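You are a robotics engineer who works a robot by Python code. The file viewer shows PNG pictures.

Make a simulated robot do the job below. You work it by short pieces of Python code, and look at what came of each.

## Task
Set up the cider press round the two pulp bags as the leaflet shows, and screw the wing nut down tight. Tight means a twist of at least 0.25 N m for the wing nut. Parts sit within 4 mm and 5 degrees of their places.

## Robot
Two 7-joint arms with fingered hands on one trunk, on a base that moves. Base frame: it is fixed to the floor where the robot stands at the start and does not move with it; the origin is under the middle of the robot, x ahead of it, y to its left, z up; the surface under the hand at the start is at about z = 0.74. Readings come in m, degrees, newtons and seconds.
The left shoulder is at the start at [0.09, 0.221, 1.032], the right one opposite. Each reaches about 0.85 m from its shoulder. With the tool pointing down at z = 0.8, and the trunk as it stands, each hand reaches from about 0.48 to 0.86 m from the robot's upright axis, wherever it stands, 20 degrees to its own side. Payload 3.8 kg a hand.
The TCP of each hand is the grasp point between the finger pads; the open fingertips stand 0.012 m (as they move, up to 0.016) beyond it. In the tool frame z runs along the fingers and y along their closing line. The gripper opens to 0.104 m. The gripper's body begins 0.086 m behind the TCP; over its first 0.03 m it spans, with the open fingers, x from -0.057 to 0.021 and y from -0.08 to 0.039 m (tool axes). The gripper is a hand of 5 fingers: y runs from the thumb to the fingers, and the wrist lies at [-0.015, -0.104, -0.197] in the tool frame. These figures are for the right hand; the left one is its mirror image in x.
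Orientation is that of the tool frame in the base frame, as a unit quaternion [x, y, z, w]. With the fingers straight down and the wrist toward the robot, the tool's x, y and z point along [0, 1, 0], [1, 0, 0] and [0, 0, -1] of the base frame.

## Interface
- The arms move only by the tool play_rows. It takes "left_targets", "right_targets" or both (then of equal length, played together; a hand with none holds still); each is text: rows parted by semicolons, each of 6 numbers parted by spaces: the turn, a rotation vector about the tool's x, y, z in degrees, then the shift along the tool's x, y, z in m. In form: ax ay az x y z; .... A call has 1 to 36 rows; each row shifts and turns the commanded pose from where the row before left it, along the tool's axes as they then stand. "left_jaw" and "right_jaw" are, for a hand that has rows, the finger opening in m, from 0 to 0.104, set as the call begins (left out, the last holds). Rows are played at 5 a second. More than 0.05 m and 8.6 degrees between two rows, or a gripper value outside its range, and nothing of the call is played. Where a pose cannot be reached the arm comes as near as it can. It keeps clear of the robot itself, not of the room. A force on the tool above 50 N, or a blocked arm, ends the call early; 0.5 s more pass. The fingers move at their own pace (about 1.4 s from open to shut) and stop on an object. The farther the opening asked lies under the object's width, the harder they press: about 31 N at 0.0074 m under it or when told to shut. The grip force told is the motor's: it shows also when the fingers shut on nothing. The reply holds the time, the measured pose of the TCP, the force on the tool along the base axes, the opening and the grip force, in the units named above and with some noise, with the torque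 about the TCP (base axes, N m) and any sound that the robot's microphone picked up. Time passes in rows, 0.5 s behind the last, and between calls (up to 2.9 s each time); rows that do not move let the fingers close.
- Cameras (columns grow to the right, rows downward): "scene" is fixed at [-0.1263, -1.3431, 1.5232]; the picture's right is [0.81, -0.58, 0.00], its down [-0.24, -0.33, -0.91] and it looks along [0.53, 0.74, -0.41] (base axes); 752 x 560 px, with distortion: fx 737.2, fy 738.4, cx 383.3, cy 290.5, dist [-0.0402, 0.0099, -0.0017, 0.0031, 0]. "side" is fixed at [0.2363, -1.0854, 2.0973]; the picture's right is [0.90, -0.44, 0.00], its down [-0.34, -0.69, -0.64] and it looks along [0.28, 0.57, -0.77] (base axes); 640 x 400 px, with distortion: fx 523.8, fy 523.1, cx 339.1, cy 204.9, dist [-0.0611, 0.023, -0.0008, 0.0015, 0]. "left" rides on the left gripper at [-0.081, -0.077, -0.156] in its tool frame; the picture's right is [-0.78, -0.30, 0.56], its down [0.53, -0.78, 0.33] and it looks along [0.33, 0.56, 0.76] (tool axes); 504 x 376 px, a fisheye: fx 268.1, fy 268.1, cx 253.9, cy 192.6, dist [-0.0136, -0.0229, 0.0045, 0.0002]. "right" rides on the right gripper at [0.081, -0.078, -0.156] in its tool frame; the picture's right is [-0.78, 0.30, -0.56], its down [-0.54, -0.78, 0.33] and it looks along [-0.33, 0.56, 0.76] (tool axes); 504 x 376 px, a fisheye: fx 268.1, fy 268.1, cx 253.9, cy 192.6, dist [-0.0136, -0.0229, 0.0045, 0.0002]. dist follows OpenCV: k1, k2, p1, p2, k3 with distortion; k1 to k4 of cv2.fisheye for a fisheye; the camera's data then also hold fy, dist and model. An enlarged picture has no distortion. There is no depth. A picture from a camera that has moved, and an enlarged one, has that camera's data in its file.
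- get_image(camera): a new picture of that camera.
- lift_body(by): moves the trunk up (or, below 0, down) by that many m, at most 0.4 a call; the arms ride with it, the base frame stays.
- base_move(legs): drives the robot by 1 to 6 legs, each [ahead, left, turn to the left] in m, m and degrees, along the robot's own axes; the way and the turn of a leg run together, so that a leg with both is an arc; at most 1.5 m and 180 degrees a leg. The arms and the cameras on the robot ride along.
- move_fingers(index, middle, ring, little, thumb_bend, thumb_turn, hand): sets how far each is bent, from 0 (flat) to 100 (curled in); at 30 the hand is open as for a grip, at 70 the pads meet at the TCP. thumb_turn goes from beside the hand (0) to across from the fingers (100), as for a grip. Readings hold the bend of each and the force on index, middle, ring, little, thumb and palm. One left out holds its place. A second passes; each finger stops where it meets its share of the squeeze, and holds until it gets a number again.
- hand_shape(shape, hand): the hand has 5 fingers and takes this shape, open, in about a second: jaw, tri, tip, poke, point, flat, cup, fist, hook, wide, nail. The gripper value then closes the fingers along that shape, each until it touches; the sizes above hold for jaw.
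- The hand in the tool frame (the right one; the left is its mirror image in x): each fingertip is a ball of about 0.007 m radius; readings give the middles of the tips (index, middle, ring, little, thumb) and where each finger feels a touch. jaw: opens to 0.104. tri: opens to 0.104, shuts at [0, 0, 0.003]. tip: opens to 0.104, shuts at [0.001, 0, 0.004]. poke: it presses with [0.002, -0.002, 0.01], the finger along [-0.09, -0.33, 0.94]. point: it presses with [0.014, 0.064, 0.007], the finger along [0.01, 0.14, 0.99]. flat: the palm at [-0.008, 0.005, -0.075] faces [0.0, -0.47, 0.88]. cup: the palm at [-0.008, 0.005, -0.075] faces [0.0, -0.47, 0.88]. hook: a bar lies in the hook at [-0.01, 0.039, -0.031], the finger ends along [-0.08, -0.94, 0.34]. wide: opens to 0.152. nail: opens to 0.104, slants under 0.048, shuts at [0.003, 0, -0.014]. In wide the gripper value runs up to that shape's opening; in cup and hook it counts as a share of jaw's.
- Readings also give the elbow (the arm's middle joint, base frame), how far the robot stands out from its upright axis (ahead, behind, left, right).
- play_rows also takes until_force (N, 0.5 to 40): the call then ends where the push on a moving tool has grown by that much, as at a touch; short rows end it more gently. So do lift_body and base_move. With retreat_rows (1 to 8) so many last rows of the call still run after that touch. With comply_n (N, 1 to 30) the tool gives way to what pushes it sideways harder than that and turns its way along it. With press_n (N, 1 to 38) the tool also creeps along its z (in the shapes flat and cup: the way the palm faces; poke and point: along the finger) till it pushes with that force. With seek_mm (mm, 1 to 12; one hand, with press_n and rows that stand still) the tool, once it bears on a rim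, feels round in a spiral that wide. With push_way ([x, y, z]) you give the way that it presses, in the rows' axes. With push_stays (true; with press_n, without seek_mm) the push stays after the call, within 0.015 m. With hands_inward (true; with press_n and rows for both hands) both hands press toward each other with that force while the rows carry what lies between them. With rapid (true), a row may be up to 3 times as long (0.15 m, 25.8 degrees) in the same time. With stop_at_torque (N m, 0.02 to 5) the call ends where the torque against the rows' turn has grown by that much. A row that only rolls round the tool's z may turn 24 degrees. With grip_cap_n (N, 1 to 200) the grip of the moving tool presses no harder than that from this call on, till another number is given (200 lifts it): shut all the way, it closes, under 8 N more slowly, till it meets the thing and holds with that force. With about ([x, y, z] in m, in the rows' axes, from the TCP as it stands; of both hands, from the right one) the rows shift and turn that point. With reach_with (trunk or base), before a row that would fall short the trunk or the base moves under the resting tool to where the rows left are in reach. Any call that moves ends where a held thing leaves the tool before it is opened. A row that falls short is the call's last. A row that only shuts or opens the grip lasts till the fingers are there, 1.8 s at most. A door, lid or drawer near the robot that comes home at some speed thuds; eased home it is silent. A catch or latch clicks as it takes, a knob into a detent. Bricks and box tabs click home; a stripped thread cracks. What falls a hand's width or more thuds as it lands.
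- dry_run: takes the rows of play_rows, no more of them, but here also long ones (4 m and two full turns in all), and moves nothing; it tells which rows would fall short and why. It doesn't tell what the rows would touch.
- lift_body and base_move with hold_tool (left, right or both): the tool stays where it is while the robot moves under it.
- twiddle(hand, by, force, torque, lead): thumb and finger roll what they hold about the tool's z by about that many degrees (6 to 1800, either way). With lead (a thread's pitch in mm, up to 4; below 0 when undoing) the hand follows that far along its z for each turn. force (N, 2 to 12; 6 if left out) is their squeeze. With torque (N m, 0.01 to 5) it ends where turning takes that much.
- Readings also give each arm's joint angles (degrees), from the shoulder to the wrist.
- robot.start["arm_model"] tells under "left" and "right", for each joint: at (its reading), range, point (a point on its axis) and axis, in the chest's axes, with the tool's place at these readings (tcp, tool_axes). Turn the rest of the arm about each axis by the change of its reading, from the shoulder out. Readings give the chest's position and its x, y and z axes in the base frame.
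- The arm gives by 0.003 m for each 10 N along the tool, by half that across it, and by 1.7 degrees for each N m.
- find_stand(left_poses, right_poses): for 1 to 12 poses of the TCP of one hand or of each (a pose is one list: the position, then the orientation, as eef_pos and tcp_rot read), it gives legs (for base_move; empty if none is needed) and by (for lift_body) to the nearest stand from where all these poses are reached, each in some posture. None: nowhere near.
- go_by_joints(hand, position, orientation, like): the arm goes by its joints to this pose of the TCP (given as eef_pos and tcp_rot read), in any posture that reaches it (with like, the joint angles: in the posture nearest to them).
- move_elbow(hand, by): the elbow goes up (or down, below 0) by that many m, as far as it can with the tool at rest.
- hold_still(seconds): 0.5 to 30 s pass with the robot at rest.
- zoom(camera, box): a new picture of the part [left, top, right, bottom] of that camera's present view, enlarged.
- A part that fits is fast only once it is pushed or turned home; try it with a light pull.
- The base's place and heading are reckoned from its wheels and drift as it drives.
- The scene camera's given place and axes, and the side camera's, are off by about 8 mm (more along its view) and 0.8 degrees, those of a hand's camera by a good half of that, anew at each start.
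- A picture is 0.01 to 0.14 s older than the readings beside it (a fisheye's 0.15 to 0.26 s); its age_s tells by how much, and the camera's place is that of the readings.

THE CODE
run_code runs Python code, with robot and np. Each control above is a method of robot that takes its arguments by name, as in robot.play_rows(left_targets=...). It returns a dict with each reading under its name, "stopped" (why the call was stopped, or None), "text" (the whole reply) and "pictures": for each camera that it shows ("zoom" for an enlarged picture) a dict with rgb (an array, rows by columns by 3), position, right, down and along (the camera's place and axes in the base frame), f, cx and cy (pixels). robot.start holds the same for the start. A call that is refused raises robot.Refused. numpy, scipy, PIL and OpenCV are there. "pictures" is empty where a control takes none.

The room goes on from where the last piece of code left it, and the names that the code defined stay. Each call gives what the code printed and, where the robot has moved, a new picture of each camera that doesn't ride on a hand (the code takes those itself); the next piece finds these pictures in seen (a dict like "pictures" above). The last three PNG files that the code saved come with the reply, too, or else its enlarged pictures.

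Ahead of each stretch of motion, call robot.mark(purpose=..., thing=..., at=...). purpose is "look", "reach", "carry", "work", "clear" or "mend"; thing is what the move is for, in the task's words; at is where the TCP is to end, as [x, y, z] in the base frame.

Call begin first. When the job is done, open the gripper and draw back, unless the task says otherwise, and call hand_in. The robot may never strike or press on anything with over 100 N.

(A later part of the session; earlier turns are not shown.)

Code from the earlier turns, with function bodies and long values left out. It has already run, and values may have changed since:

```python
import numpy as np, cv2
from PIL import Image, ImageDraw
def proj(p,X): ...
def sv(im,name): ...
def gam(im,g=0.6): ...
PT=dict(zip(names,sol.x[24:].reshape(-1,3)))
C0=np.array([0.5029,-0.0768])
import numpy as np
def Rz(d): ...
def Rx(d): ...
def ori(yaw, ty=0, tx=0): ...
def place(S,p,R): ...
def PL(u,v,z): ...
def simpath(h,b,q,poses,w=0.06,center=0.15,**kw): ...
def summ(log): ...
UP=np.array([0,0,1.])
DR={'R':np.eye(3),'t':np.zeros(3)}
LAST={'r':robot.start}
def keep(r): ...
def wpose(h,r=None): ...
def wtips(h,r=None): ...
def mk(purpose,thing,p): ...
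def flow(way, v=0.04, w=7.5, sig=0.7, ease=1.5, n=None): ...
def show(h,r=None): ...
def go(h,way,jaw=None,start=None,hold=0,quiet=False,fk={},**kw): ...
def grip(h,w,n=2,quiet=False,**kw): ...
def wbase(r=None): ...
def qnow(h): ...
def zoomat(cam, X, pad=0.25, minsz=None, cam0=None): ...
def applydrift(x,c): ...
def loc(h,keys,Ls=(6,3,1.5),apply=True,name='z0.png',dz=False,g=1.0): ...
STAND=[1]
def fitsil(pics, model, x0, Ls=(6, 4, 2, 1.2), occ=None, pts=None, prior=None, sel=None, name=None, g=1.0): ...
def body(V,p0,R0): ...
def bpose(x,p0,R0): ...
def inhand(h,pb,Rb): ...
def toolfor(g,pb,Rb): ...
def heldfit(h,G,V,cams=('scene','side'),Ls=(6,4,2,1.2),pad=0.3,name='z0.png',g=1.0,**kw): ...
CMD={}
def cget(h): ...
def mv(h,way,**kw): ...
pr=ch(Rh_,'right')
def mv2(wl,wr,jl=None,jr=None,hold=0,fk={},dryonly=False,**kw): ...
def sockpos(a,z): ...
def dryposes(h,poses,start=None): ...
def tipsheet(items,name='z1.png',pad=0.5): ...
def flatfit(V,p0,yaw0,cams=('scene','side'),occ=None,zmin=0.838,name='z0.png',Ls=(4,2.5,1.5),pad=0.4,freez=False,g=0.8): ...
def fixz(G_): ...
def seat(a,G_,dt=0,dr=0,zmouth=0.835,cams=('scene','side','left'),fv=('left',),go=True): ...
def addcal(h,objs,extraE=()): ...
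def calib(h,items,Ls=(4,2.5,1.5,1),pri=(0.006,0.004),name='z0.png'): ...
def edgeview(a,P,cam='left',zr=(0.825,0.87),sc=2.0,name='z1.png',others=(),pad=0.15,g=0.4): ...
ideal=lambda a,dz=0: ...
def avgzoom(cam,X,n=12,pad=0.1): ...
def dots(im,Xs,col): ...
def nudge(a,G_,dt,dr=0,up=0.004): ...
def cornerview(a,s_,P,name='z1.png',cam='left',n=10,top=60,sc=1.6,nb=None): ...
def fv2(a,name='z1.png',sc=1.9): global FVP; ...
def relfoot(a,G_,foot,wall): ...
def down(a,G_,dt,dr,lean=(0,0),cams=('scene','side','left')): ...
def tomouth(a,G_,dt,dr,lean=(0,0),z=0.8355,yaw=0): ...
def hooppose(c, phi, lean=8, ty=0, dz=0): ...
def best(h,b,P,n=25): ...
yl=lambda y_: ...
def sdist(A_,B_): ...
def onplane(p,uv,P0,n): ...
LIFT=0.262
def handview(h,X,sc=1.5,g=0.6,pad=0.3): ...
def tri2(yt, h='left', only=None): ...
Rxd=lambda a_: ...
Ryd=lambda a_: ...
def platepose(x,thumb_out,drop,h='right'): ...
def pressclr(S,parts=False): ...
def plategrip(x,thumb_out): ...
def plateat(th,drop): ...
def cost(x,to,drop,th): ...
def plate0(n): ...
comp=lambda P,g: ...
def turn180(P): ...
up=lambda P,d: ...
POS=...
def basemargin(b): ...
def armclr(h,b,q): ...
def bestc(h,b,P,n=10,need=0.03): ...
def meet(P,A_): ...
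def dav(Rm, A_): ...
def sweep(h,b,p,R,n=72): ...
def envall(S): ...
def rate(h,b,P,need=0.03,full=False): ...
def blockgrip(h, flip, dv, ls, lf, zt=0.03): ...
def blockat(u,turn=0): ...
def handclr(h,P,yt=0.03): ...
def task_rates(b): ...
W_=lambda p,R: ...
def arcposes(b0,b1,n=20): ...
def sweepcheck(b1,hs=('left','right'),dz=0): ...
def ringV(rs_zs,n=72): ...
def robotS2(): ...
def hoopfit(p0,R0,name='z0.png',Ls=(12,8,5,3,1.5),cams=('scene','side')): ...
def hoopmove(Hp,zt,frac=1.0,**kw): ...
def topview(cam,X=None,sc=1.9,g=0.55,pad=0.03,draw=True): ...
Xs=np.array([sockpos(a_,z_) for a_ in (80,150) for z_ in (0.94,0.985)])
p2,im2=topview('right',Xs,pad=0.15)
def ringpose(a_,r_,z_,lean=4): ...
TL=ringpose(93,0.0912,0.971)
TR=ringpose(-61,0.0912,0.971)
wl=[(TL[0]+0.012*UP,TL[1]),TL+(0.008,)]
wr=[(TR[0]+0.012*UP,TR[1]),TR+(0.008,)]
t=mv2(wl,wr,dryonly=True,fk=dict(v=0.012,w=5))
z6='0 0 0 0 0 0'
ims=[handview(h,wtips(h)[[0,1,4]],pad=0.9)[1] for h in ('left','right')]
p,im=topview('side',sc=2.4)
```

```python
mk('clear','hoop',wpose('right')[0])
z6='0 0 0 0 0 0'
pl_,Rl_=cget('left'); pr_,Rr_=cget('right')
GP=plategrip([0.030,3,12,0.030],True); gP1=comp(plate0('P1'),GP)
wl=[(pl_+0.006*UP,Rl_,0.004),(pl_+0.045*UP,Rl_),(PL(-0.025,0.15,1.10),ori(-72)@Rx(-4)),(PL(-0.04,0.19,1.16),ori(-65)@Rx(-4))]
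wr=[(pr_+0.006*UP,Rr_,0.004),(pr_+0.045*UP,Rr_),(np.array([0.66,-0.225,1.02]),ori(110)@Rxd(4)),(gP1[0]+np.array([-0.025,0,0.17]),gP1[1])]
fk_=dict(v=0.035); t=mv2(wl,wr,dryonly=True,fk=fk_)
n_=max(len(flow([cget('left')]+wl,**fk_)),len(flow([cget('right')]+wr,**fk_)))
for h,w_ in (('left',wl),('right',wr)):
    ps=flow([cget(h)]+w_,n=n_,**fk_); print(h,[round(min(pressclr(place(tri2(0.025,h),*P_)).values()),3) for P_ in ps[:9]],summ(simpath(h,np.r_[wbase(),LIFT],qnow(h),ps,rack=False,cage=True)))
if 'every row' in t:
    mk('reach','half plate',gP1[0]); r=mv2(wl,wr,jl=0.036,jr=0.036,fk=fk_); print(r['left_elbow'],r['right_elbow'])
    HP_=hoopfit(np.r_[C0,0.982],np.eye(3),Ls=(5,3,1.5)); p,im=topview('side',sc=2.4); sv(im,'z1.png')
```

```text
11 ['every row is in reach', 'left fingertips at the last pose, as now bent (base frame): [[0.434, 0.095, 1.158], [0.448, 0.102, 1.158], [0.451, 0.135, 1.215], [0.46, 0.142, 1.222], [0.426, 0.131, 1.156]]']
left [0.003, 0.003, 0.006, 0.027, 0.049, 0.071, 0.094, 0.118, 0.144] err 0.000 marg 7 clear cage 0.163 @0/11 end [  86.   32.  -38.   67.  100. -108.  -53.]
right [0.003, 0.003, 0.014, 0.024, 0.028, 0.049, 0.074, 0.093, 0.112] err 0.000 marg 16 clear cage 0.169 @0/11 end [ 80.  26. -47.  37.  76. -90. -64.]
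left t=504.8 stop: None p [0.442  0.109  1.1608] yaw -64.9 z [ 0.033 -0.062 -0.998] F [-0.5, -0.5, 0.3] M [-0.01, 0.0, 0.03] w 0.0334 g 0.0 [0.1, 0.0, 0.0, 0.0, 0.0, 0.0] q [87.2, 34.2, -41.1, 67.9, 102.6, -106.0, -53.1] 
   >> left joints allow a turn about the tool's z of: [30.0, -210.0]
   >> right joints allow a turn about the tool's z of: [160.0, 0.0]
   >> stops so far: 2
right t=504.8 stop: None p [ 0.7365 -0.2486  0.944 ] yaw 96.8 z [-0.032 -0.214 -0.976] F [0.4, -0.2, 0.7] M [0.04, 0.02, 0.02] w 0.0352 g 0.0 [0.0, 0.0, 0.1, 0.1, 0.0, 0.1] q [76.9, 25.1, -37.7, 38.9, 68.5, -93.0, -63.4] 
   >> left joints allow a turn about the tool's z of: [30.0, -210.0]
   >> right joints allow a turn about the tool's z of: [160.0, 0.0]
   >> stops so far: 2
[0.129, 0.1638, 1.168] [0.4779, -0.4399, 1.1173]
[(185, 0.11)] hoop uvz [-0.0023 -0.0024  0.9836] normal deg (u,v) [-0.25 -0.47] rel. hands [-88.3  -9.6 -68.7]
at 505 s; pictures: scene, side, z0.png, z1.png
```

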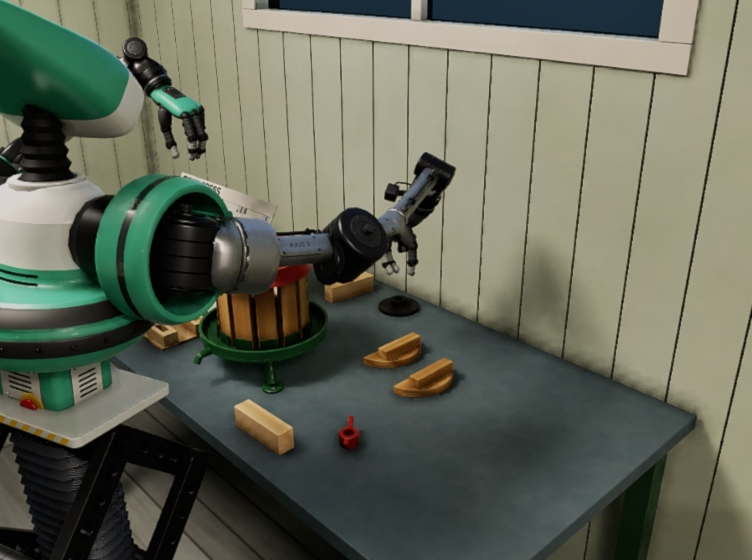

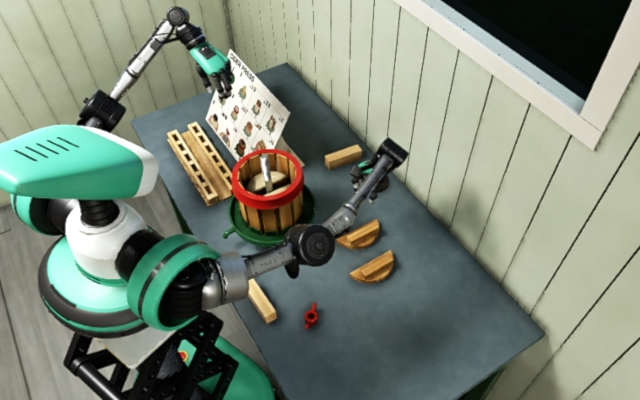

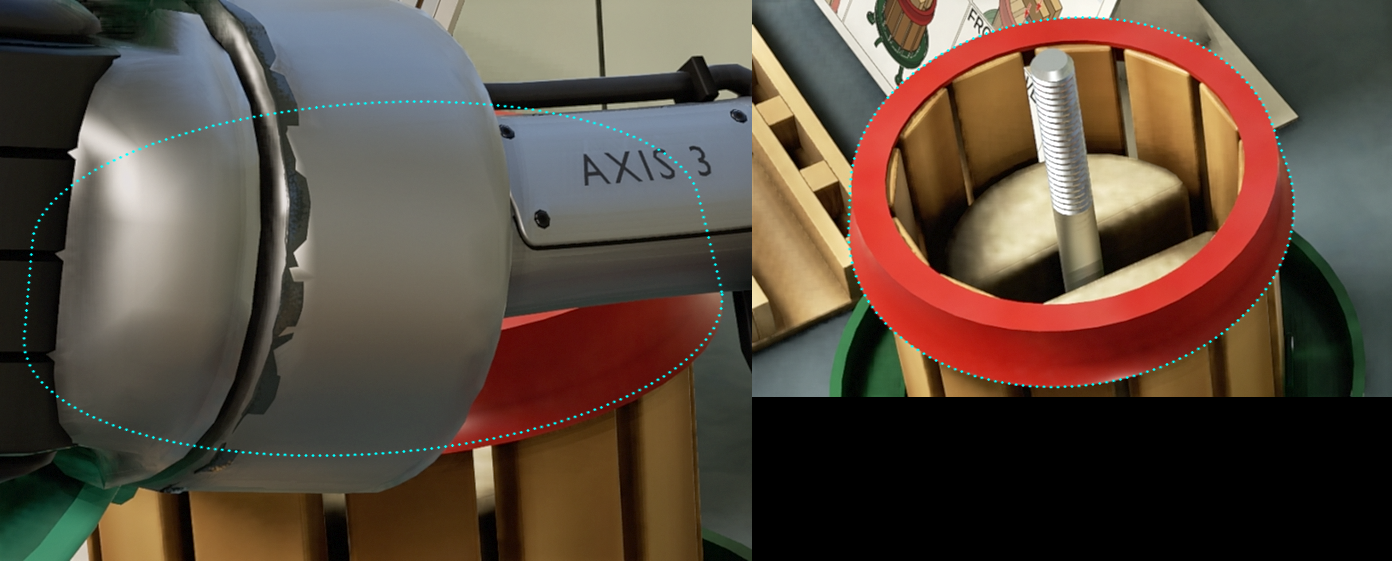

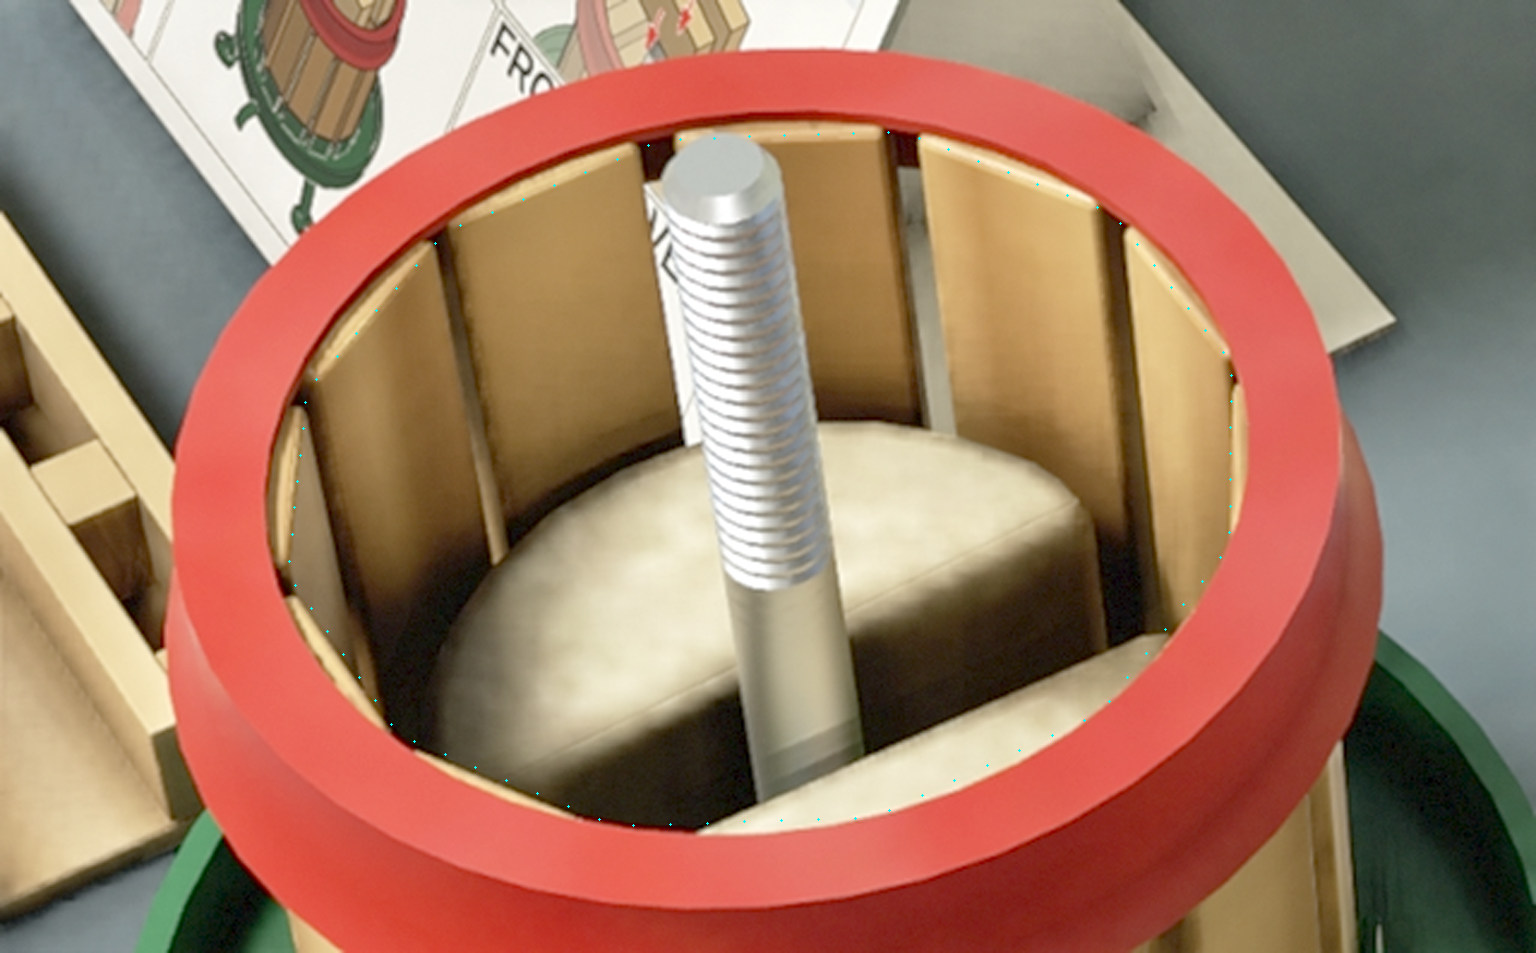

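```python
import inspect
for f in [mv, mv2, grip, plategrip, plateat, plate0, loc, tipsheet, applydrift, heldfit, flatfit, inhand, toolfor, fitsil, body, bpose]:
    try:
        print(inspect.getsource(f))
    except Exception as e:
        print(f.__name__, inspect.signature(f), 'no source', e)
print(LIFT, STAND, DR, CMD)
```

```text
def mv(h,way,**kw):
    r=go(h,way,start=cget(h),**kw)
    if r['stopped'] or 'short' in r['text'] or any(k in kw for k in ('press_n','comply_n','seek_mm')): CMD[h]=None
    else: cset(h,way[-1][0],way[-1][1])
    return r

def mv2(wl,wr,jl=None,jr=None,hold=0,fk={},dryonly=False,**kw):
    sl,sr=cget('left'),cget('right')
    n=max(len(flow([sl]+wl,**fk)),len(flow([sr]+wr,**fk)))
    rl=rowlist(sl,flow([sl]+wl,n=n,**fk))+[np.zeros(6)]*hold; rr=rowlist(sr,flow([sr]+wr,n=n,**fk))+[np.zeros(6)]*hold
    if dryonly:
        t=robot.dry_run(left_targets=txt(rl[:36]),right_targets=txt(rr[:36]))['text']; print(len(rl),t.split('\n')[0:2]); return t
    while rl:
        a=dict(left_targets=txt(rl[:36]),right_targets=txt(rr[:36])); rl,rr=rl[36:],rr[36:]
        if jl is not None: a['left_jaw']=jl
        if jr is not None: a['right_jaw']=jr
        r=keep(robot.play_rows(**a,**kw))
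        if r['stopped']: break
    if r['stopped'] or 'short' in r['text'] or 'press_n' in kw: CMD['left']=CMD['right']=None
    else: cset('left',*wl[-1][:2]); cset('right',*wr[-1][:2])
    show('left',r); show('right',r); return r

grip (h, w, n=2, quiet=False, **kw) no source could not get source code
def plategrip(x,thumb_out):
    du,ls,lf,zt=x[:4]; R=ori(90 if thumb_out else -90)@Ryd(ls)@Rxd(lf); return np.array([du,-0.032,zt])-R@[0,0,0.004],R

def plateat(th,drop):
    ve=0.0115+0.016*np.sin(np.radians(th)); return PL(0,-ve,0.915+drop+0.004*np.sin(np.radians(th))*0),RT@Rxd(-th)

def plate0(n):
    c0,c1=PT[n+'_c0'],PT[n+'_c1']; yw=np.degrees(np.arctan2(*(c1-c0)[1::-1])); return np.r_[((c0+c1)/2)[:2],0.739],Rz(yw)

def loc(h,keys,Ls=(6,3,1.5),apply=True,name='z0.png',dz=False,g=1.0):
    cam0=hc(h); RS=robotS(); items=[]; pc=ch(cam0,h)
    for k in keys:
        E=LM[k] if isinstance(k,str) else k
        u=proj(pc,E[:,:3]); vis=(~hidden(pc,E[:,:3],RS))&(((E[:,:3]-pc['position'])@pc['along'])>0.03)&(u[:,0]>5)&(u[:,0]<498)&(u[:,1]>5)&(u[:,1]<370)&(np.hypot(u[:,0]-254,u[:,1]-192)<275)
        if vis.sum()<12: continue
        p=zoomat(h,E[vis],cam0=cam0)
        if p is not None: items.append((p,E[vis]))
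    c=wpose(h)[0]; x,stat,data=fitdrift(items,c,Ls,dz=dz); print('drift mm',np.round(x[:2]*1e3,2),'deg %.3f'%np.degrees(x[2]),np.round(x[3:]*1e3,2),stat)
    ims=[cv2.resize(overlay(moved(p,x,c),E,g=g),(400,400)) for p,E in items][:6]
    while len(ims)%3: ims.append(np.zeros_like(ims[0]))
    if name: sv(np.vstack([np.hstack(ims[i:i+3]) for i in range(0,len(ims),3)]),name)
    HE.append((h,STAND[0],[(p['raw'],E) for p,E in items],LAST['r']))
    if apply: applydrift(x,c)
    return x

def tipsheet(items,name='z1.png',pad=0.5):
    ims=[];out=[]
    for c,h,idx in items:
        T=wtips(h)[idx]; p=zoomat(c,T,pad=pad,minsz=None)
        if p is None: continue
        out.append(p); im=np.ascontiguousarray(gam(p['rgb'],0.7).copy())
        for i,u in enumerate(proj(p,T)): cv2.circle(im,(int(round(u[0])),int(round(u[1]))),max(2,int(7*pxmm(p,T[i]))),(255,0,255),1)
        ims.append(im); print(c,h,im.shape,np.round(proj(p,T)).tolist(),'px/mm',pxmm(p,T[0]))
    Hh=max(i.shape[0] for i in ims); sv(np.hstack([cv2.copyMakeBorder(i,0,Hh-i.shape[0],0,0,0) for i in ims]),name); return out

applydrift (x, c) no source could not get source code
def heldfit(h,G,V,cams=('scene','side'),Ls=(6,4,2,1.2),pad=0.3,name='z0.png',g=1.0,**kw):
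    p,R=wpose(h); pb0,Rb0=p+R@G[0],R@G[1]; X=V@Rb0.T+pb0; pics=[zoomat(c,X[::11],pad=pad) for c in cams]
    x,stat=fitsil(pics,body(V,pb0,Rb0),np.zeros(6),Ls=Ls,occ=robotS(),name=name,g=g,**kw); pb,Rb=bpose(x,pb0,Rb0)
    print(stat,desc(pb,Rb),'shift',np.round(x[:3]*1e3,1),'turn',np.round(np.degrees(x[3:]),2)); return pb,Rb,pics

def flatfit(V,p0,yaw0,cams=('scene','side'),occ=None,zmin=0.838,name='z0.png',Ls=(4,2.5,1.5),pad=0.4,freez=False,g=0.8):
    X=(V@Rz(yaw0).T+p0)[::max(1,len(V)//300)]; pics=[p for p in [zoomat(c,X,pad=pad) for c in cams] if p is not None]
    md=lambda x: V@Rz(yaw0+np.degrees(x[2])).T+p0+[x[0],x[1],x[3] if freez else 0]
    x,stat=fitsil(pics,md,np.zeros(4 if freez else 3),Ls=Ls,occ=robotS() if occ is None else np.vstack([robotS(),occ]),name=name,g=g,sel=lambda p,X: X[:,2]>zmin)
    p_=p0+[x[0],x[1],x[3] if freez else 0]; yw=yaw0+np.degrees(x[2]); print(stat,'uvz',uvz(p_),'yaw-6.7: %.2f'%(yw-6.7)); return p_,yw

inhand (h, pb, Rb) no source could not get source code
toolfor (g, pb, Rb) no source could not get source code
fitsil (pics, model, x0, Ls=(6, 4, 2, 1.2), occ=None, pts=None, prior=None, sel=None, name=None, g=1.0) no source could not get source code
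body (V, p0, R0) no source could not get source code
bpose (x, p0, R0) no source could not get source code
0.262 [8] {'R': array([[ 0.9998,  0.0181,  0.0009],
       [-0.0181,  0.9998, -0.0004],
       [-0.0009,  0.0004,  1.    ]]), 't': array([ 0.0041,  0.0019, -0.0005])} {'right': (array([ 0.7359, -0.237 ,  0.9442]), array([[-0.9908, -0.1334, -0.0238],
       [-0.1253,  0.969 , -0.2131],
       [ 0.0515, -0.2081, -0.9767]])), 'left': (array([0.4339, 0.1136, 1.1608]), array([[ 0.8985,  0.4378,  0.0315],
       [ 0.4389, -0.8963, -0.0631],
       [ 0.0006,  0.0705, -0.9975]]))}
at 505 s; pictures: none, as the robot has not moved
```

```python
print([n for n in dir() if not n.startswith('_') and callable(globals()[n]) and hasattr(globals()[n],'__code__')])
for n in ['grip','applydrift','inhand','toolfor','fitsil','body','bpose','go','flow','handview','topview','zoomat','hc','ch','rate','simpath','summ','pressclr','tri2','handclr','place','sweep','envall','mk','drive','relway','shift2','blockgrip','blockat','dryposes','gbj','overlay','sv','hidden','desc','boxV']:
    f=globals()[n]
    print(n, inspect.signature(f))
print(PT.keys()); print({k:np.round(v,4) for k,v in PT.items() if k.startswith('P')})
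print(gP1, GP)
ps=robot.get_image('scene'); pd=robot.get_image('side'); pr=robot.get_image('right')
from PIL import Image
Image.fromarray(ps['pictures']['scene']['rgb']).save('a0.png');Image.fromarray(pd['pictures']['side']['rgb']).save('a1.png');Image.fromarray(pr['pictures']['right']['rgb']).save('a2.png')
```

```text
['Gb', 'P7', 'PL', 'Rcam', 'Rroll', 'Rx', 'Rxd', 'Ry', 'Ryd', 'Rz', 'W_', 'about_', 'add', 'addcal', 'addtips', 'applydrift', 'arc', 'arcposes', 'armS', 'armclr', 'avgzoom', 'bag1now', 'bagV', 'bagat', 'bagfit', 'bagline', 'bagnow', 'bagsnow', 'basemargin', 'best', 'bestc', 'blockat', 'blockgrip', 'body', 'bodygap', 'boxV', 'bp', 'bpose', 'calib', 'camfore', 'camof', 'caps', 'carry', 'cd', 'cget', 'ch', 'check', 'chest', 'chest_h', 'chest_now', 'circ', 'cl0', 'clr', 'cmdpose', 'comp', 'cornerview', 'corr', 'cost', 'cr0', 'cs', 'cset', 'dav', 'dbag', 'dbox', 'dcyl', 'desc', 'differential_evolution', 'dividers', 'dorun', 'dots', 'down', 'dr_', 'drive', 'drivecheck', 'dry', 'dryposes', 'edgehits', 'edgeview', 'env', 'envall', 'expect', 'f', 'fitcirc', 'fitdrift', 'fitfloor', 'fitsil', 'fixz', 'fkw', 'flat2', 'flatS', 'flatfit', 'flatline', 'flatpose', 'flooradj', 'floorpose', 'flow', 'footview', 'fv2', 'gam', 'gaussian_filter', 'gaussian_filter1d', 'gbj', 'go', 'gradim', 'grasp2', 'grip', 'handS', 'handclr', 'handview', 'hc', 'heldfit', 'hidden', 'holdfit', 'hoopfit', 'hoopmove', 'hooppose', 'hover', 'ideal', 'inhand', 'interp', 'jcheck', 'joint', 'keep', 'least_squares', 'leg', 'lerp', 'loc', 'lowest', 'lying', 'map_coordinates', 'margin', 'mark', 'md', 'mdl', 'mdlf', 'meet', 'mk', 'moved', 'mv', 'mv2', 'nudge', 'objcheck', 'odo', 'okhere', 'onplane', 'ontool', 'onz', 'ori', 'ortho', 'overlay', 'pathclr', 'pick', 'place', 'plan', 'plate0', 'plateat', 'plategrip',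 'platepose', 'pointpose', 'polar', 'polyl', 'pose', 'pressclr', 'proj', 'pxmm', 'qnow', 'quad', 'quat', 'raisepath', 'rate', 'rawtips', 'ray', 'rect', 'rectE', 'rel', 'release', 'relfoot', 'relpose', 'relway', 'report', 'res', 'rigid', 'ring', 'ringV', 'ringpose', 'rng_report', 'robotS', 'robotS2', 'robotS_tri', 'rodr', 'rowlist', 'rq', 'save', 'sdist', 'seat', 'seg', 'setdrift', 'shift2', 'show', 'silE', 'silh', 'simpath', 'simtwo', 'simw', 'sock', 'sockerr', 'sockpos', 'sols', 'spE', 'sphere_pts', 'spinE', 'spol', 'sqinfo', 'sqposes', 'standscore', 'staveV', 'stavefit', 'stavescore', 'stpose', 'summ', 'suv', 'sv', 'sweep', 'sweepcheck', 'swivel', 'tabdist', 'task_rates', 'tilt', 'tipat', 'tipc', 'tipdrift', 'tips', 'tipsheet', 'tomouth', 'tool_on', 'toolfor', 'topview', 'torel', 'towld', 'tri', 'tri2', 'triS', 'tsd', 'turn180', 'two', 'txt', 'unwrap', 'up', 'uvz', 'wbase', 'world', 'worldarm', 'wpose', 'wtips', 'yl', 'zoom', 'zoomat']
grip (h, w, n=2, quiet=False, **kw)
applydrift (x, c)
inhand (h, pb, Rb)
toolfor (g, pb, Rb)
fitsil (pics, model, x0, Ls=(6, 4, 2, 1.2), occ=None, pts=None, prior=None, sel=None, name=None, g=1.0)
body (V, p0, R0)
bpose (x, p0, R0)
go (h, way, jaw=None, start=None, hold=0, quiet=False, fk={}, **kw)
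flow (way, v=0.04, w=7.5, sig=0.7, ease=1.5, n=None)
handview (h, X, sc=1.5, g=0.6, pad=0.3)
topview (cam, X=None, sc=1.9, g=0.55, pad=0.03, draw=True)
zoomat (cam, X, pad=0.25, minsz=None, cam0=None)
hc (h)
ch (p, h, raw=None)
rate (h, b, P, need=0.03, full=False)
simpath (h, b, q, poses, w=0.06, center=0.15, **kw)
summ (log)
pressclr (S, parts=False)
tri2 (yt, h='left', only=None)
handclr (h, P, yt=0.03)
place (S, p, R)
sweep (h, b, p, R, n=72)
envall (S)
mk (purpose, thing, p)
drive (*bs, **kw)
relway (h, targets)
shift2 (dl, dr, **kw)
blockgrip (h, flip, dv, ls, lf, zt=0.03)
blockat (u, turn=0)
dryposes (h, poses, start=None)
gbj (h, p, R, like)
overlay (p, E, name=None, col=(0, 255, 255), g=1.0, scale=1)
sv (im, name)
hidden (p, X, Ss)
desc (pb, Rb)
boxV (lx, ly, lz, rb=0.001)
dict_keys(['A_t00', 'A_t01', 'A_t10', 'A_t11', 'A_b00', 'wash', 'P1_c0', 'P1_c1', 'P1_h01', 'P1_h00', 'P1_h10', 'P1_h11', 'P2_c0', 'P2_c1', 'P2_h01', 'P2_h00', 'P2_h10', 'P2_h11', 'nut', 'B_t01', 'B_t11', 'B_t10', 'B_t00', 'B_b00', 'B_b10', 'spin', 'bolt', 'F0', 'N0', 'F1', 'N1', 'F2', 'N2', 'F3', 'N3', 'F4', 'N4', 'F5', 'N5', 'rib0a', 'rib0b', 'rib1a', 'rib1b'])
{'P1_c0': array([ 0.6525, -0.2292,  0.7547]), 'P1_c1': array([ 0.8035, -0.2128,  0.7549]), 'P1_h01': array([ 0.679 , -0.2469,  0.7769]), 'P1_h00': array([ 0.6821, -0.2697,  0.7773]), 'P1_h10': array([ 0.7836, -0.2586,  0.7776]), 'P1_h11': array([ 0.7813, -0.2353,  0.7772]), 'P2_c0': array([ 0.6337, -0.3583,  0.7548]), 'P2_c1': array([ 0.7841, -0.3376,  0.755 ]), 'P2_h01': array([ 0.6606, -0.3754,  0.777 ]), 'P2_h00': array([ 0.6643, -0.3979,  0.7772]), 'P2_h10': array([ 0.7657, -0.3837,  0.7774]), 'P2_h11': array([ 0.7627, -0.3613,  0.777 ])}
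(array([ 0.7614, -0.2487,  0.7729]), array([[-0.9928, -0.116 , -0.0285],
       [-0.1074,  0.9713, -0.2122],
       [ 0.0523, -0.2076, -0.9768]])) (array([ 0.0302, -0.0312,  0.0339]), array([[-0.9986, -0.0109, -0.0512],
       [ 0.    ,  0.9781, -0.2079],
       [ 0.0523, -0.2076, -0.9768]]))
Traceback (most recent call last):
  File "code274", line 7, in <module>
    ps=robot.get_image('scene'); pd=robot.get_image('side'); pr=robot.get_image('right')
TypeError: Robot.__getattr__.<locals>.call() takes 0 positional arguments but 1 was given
at 505 s; pictures: none, as the robot has not moved
```

```python
ps=robot.get_image(camera='scene'); pd=robot.get_image(camera='side'); pr=robot.get_image(camera='right')
from PIL import Image
Image.fromarray(ps['pictures']['scene']['rgb']).save('a0.png');Image.fromarray(pd['pictures']['side']['rgb']).save('a1.png');Image.fromarray(pr['pictures']['right']['rgb']).save('a2.png')
print(LAST['r']['text'])
```

```text
time_s: 504.8
left_eef_pos: [0.4349, 0.1154, 1.1616]
left_tcp_rot: [0.973, 0.226, 0.01, 0.034]
left_contact_force: [-0.5, -0.5, 0.3]
left_moment: [-0.01, 0.0, 0.03]
left_gripper_width: 0.0334
left_grip_force: 0.0
left_shape: tri
left_bend: [56.0, 56.0, 95.0, 96.0, 57.0, 100.0]
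left_finger forces: [0.1, 0.0, 0.0, 0.0, 0.0, 0.0]
left_fingertips: [[-0.0077, 0.0249, 0.0044], [0.008, 0.0251, 0.0035], [0.0246, -0.0074, -0.0552], [0.0356, -0.0092, -0.0617], [-0.0001, -0.026, 0.0034]]
left_joint angles: [87.2, 34.2, -41.1, 67.9, 102.6, -106.0, -53.1]
left_elbow: [0.129, 0.1638, 1.168]
right_eef_pos: [0.736, -0.2369, 0.9452]
right_tcp_rot: [-0.065, 0.992, -0.107, -0.021]
right_contact_force: [0.4, -0.2, 0.7]
right_moment: [0.04, 0.02, 0.02]
right_gripper_width: 0.0352
right_grip_force: 0.0
right_shape: tri
right_bend: [56.0, 56.0, 95.0, 96.0, 57.0, 100.0]
right_finger forces: [0.0, 0.0, 0.1, 0.1, 0.0, 0.1]
right_fingertips: [[0.0086, 0.0246, 0.004], [-0.0094, 0.0256, 0.0041], [-0.0256, -0.0065, -0.0554], [-0.0358, -0.0084, -0.0621], [-0.0001, -0.0258, 0.0034]]
right_joint angles: [76.9, 25.1, -37.7, 38.9, 68.5, -93.0, -63.4]
right_elbow: [0.4779, -0.4399, 1.1173]
left joints allow a turn about the tool's z of: [30.0, -210.0]
right joints allow a turn about the tool's z of: [160.0, 0.0]
trunk travel left (down, up): [-0.261, 0.195]
robot x, y, heading: [0.0496, -0.3014, 29.1]
stands out: [0.706, 0.38, 0.445, 0.394]
chest position: [0.0516, -0.3003, 1.1884]
chest axes: [[0.8702, 0.4818, -0.1026], [-0.4844, 0.8749, 0.0], [0.0898, 0.0497, 0.9947]]
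stops so far: 2
at 505 s; pictures: a0.png, a1.png, a2.png
```

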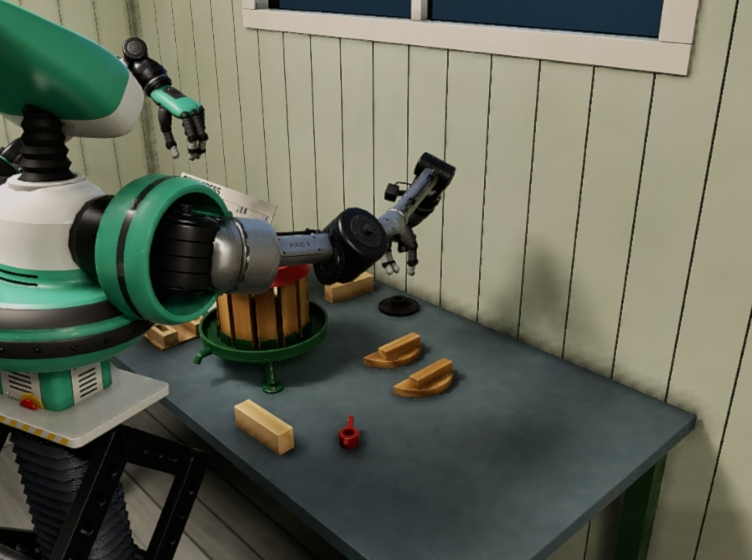

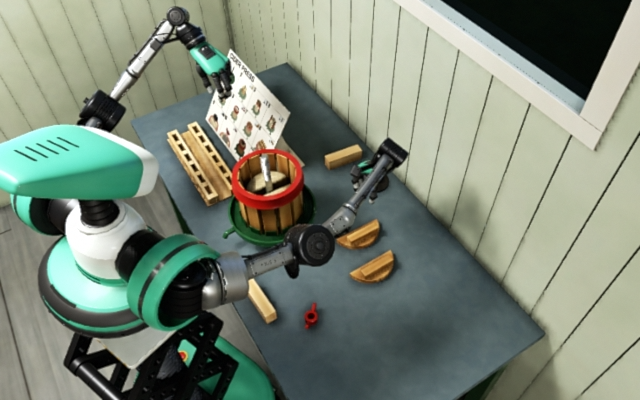

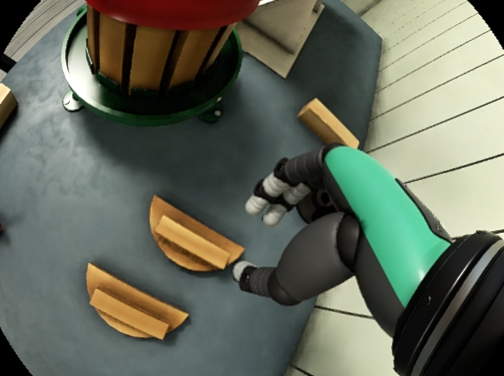

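```python
mk('reach','half plate',gP1[0])
r=keep(robot.lift_body(by=-0.07)); LIFT=0.19; CMD['left']=CMD['right']=None
show('right',r); show('left',r); print(r['chest position'] if 'chest position' in r else '')
x=loc('right',['P1','P2','A','washer','nut'],apply=False)
tipsheet([('scene','right',[0,1,4]),('side','right',[0,1,4])])
```

```text
right t=506.2 stop: None p [ 0.7369 -0.2497  0.8741] yaw 96.9 z [-0.026 -0.212 -0.977] F [0.4, -0.6, 0.2] M [-0.01, -0.01, -0.01] w 0.0352 g 0.1 [0.0, 0.0, 0.0, 0.1, 0.0, 0.0] q [71.6, 24.4, -21.1, 53.1, 56.7, -100.7, -60.2] 
   >> stops so far: 2
left t=506.2 stop: None p [0.4398 0.1086 1.0918] yaw -65.0 z [ 0.03  -0.06  -0.998] F [-1.2, -0.5, 0.2] M [0.01, 0.01, 0.01] w 0.0334 g 0.1 [0.0, 0.0, 0.0, 0.0, 0.1, 0.0] q [83.1, 28.2, -23.2, 75.5, 91.9, -115.4, -47.1] 
   >> stops so far: 2
[0.071, -0.2895, 1.1178]
drift mm [ 2.21 -0.34] deg -0.629 [] (212, 0.48762423437121993, 0.6745283018867925)
scene right (561, 752, 3) [[309.0, 282.0], [349.0, 268.0], [445.0, 292.0]] px/mm 3.296984777296518
side right (397, 640, 3) [[277.0, 181.0], [310.0, 165.0], [360.0, 233.0]] px/mm 2.3114836308388167
at 506 s; pictures: scene, side, z0.png, z1.png
```

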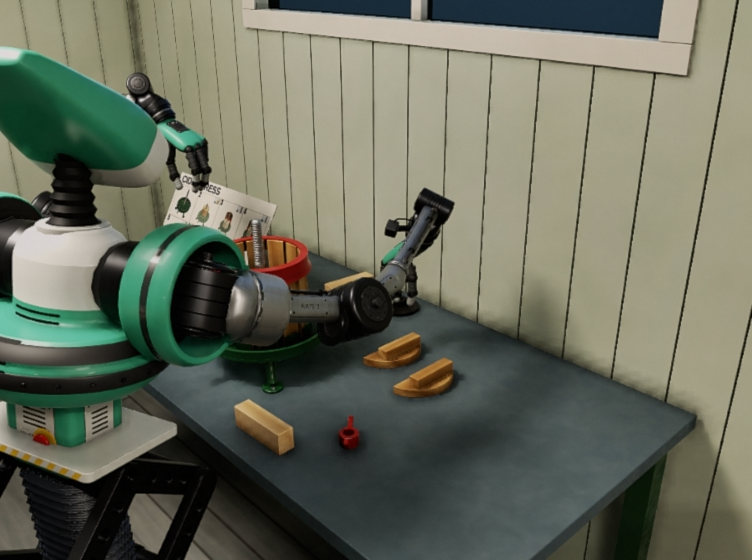

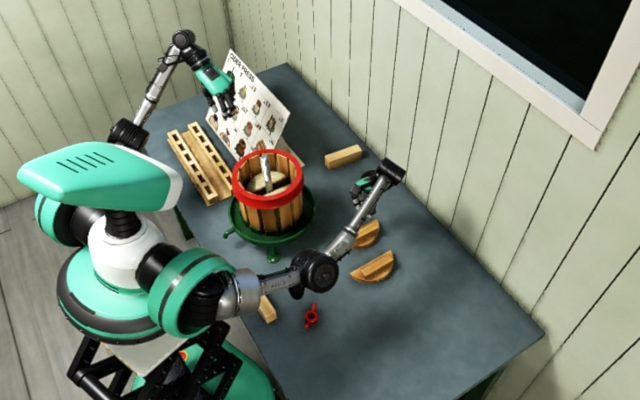

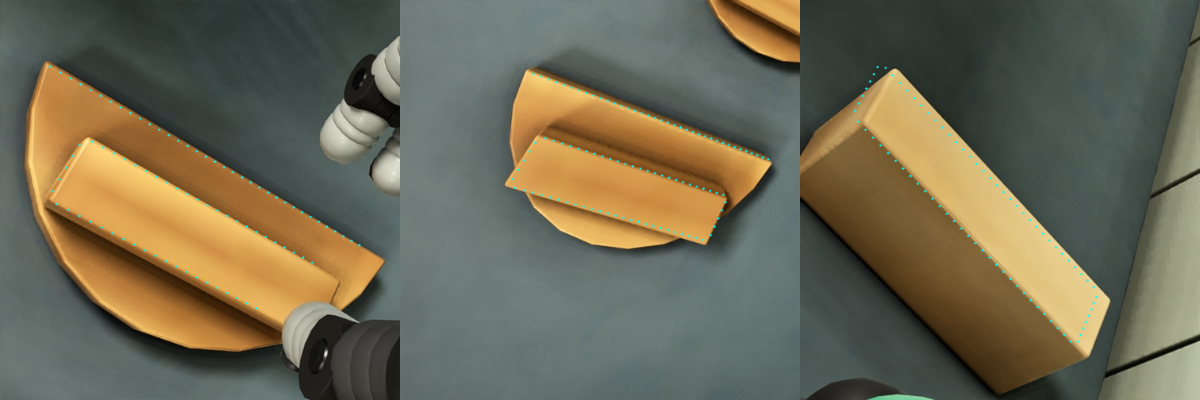

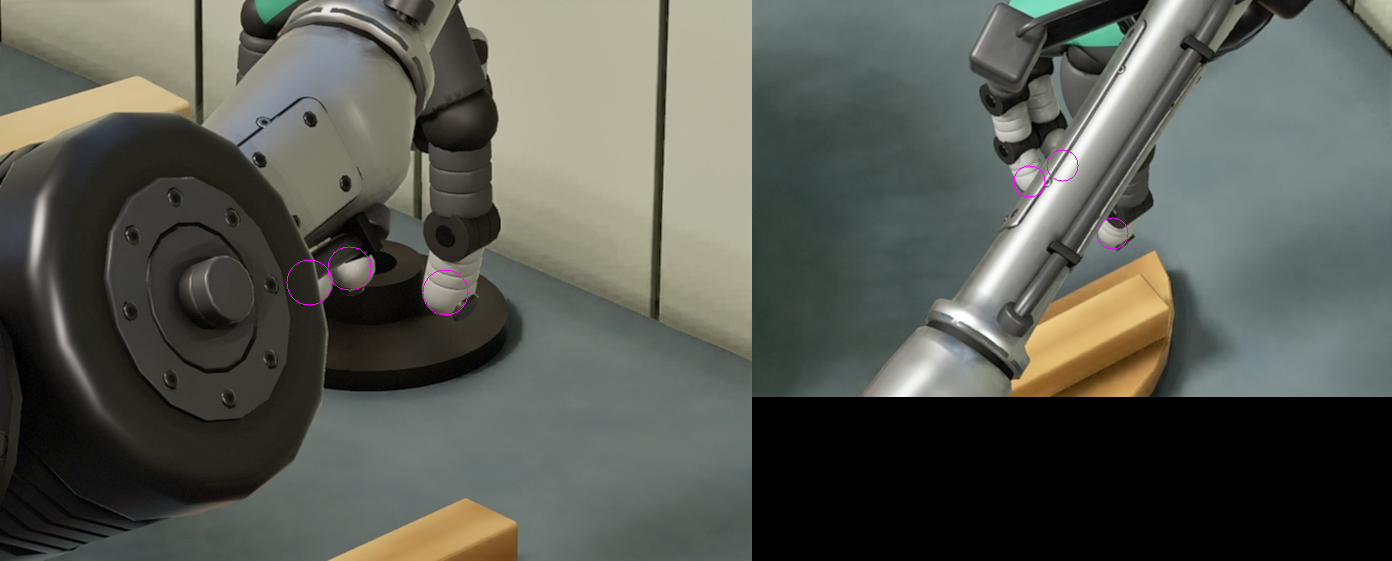

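```python
x=loc('right',['P1','P2'],apply=False,name=None)
x1=loc('right',['P1'],apply=False,name=None)
print(wbase(), wpose('right'))
dryposes('right',[up(gP1,0.04),gP1])
print(POS.keys())
for k in ['p-','p+','p-hi','p+hi']: print(k, np.round(POS[k][0],4) if not isinstance(POS[k],list) else POS[k])
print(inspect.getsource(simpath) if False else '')
import types
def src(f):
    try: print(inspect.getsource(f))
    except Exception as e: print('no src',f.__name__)
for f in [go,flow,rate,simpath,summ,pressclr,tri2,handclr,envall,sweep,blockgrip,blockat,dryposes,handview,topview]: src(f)
```

```text
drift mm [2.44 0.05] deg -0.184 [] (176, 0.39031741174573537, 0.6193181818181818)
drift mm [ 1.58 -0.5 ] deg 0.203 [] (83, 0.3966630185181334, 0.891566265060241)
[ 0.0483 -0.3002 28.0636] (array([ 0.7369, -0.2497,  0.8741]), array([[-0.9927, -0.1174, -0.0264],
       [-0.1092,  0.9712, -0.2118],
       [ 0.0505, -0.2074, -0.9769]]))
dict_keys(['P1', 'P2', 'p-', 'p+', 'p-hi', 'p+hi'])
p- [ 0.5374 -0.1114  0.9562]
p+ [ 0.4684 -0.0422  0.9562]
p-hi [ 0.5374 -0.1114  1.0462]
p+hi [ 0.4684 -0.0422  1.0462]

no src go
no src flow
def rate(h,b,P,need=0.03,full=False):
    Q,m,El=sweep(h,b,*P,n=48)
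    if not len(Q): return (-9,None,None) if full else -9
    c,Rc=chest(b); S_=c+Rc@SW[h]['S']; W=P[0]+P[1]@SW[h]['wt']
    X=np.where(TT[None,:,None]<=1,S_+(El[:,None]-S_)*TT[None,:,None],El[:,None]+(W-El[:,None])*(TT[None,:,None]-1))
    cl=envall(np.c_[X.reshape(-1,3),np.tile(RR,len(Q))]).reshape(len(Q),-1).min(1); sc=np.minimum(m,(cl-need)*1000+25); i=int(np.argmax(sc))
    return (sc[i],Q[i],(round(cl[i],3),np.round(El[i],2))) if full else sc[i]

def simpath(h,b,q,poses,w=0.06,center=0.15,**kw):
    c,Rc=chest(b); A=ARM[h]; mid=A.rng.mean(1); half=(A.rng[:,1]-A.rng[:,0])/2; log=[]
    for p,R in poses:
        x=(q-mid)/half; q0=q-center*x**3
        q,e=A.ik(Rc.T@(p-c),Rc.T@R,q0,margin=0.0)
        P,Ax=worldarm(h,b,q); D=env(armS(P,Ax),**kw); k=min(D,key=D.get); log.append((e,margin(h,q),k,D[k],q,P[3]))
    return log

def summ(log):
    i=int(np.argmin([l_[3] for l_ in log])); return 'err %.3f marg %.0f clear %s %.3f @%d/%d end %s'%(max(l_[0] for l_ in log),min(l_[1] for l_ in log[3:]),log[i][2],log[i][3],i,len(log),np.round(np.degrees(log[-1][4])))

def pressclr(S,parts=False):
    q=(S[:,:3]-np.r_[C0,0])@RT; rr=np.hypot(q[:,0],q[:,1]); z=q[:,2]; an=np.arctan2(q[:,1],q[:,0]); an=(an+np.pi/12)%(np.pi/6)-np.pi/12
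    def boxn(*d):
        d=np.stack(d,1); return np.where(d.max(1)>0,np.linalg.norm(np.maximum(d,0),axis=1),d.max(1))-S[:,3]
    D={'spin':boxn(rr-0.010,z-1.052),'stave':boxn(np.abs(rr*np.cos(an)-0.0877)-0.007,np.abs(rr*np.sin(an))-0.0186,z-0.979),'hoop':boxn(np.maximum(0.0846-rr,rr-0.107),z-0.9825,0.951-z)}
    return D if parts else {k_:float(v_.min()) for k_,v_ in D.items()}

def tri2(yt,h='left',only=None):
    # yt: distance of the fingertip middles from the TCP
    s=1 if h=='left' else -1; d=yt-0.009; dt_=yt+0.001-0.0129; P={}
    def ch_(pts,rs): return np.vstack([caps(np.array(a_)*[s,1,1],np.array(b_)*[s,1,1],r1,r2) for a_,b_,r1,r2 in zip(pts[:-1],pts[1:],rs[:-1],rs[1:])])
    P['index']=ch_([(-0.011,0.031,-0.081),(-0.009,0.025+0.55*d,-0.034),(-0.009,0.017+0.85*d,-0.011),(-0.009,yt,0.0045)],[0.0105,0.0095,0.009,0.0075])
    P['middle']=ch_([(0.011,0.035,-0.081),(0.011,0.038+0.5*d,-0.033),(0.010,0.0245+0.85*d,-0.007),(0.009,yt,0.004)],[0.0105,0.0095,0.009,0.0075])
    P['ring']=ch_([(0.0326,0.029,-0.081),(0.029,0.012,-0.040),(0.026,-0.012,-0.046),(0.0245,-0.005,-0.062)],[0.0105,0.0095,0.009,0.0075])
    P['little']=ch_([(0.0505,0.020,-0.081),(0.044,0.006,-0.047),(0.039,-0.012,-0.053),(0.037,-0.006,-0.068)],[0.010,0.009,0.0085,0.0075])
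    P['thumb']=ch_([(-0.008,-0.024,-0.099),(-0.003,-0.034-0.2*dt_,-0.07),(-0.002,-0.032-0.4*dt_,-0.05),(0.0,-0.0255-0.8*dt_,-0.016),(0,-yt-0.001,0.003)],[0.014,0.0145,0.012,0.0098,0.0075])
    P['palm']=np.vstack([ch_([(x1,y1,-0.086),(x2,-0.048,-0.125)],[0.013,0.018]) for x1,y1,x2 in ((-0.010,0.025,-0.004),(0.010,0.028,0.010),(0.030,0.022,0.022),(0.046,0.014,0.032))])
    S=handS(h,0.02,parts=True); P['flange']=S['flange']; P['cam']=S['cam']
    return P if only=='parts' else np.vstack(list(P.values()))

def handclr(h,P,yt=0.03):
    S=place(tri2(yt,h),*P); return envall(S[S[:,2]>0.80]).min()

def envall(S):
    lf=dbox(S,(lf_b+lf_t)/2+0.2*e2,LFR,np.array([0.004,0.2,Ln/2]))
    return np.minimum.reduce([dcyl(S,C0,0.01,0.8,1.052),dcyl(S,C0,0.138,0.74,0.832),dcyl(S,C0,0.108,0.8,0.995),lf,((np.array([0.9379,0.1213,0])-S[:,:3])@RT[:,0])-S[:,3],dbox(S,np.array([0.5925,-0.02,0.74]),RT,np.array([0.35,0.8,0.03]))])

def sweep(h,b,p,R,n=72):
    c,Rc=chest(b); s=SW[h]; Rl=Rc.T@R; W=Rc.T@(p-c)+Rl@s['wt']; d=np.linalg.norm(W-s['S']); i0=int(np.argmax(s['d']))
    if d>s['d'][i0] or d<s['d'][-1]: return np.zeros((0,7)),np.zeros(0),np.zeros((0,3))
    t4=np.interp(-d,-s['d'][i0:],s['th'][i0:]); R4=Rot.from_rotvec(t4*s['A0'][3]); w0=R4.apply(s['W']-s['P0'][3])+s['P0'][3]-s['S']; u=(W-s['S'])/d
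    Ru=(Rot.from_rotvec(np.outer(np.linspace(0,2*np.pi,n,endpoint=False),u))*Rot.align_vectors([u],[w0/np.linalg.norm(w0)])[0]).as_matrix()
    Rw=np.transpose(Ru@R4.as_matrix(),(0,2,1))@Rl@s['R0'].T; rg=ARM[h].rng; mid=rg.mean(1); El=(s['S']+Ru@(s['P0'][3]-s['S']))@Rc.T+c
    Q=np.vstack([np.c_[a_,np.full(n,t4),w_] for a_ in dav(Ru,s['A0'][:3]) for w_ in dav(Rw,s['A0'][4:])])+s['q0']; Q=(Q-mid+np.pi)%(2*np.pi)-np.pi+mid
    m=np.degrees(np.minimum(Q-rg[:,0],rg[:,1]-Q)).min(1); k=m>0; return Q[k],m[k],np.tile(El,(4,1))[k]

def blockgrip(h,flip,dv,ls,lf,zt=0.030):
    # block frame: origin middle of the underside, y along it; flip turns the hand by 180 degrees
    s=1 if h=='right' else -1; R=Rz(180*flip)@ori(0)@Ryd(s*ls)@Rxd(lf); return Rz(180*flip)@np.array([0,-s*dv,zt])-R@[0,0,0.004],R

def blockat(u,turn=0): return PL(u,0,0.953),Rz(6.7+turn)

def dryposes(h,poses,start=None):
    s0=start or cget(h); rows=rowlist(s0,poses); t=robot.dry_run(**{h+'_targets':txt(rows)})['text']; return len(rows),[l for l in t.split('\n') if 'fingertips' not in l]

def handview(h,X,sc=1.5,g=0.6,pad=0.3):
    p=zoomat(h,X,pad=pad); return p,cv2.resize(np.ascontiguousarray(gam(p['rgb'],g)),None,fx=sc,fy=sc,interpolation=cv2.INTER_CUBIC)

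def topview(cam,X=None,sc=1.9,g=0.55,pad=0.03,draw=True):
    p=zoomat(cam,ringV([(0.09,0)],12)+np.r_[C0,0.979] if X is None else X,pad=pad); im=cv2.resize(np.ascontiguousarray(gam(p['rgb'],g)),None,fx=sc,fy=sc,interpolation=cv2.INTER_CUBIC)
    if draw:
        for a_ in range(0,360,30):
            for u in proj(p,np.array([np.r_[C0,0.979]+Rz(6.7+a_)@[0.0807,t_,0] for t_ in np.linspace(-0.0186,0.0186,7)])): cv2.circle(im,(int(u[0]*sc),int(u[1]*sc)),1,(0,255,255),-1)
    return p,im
at 506 s; pictures: scene, side, 1823_zoom.png, 1824_zoom.png, 1826_zoom.png
```

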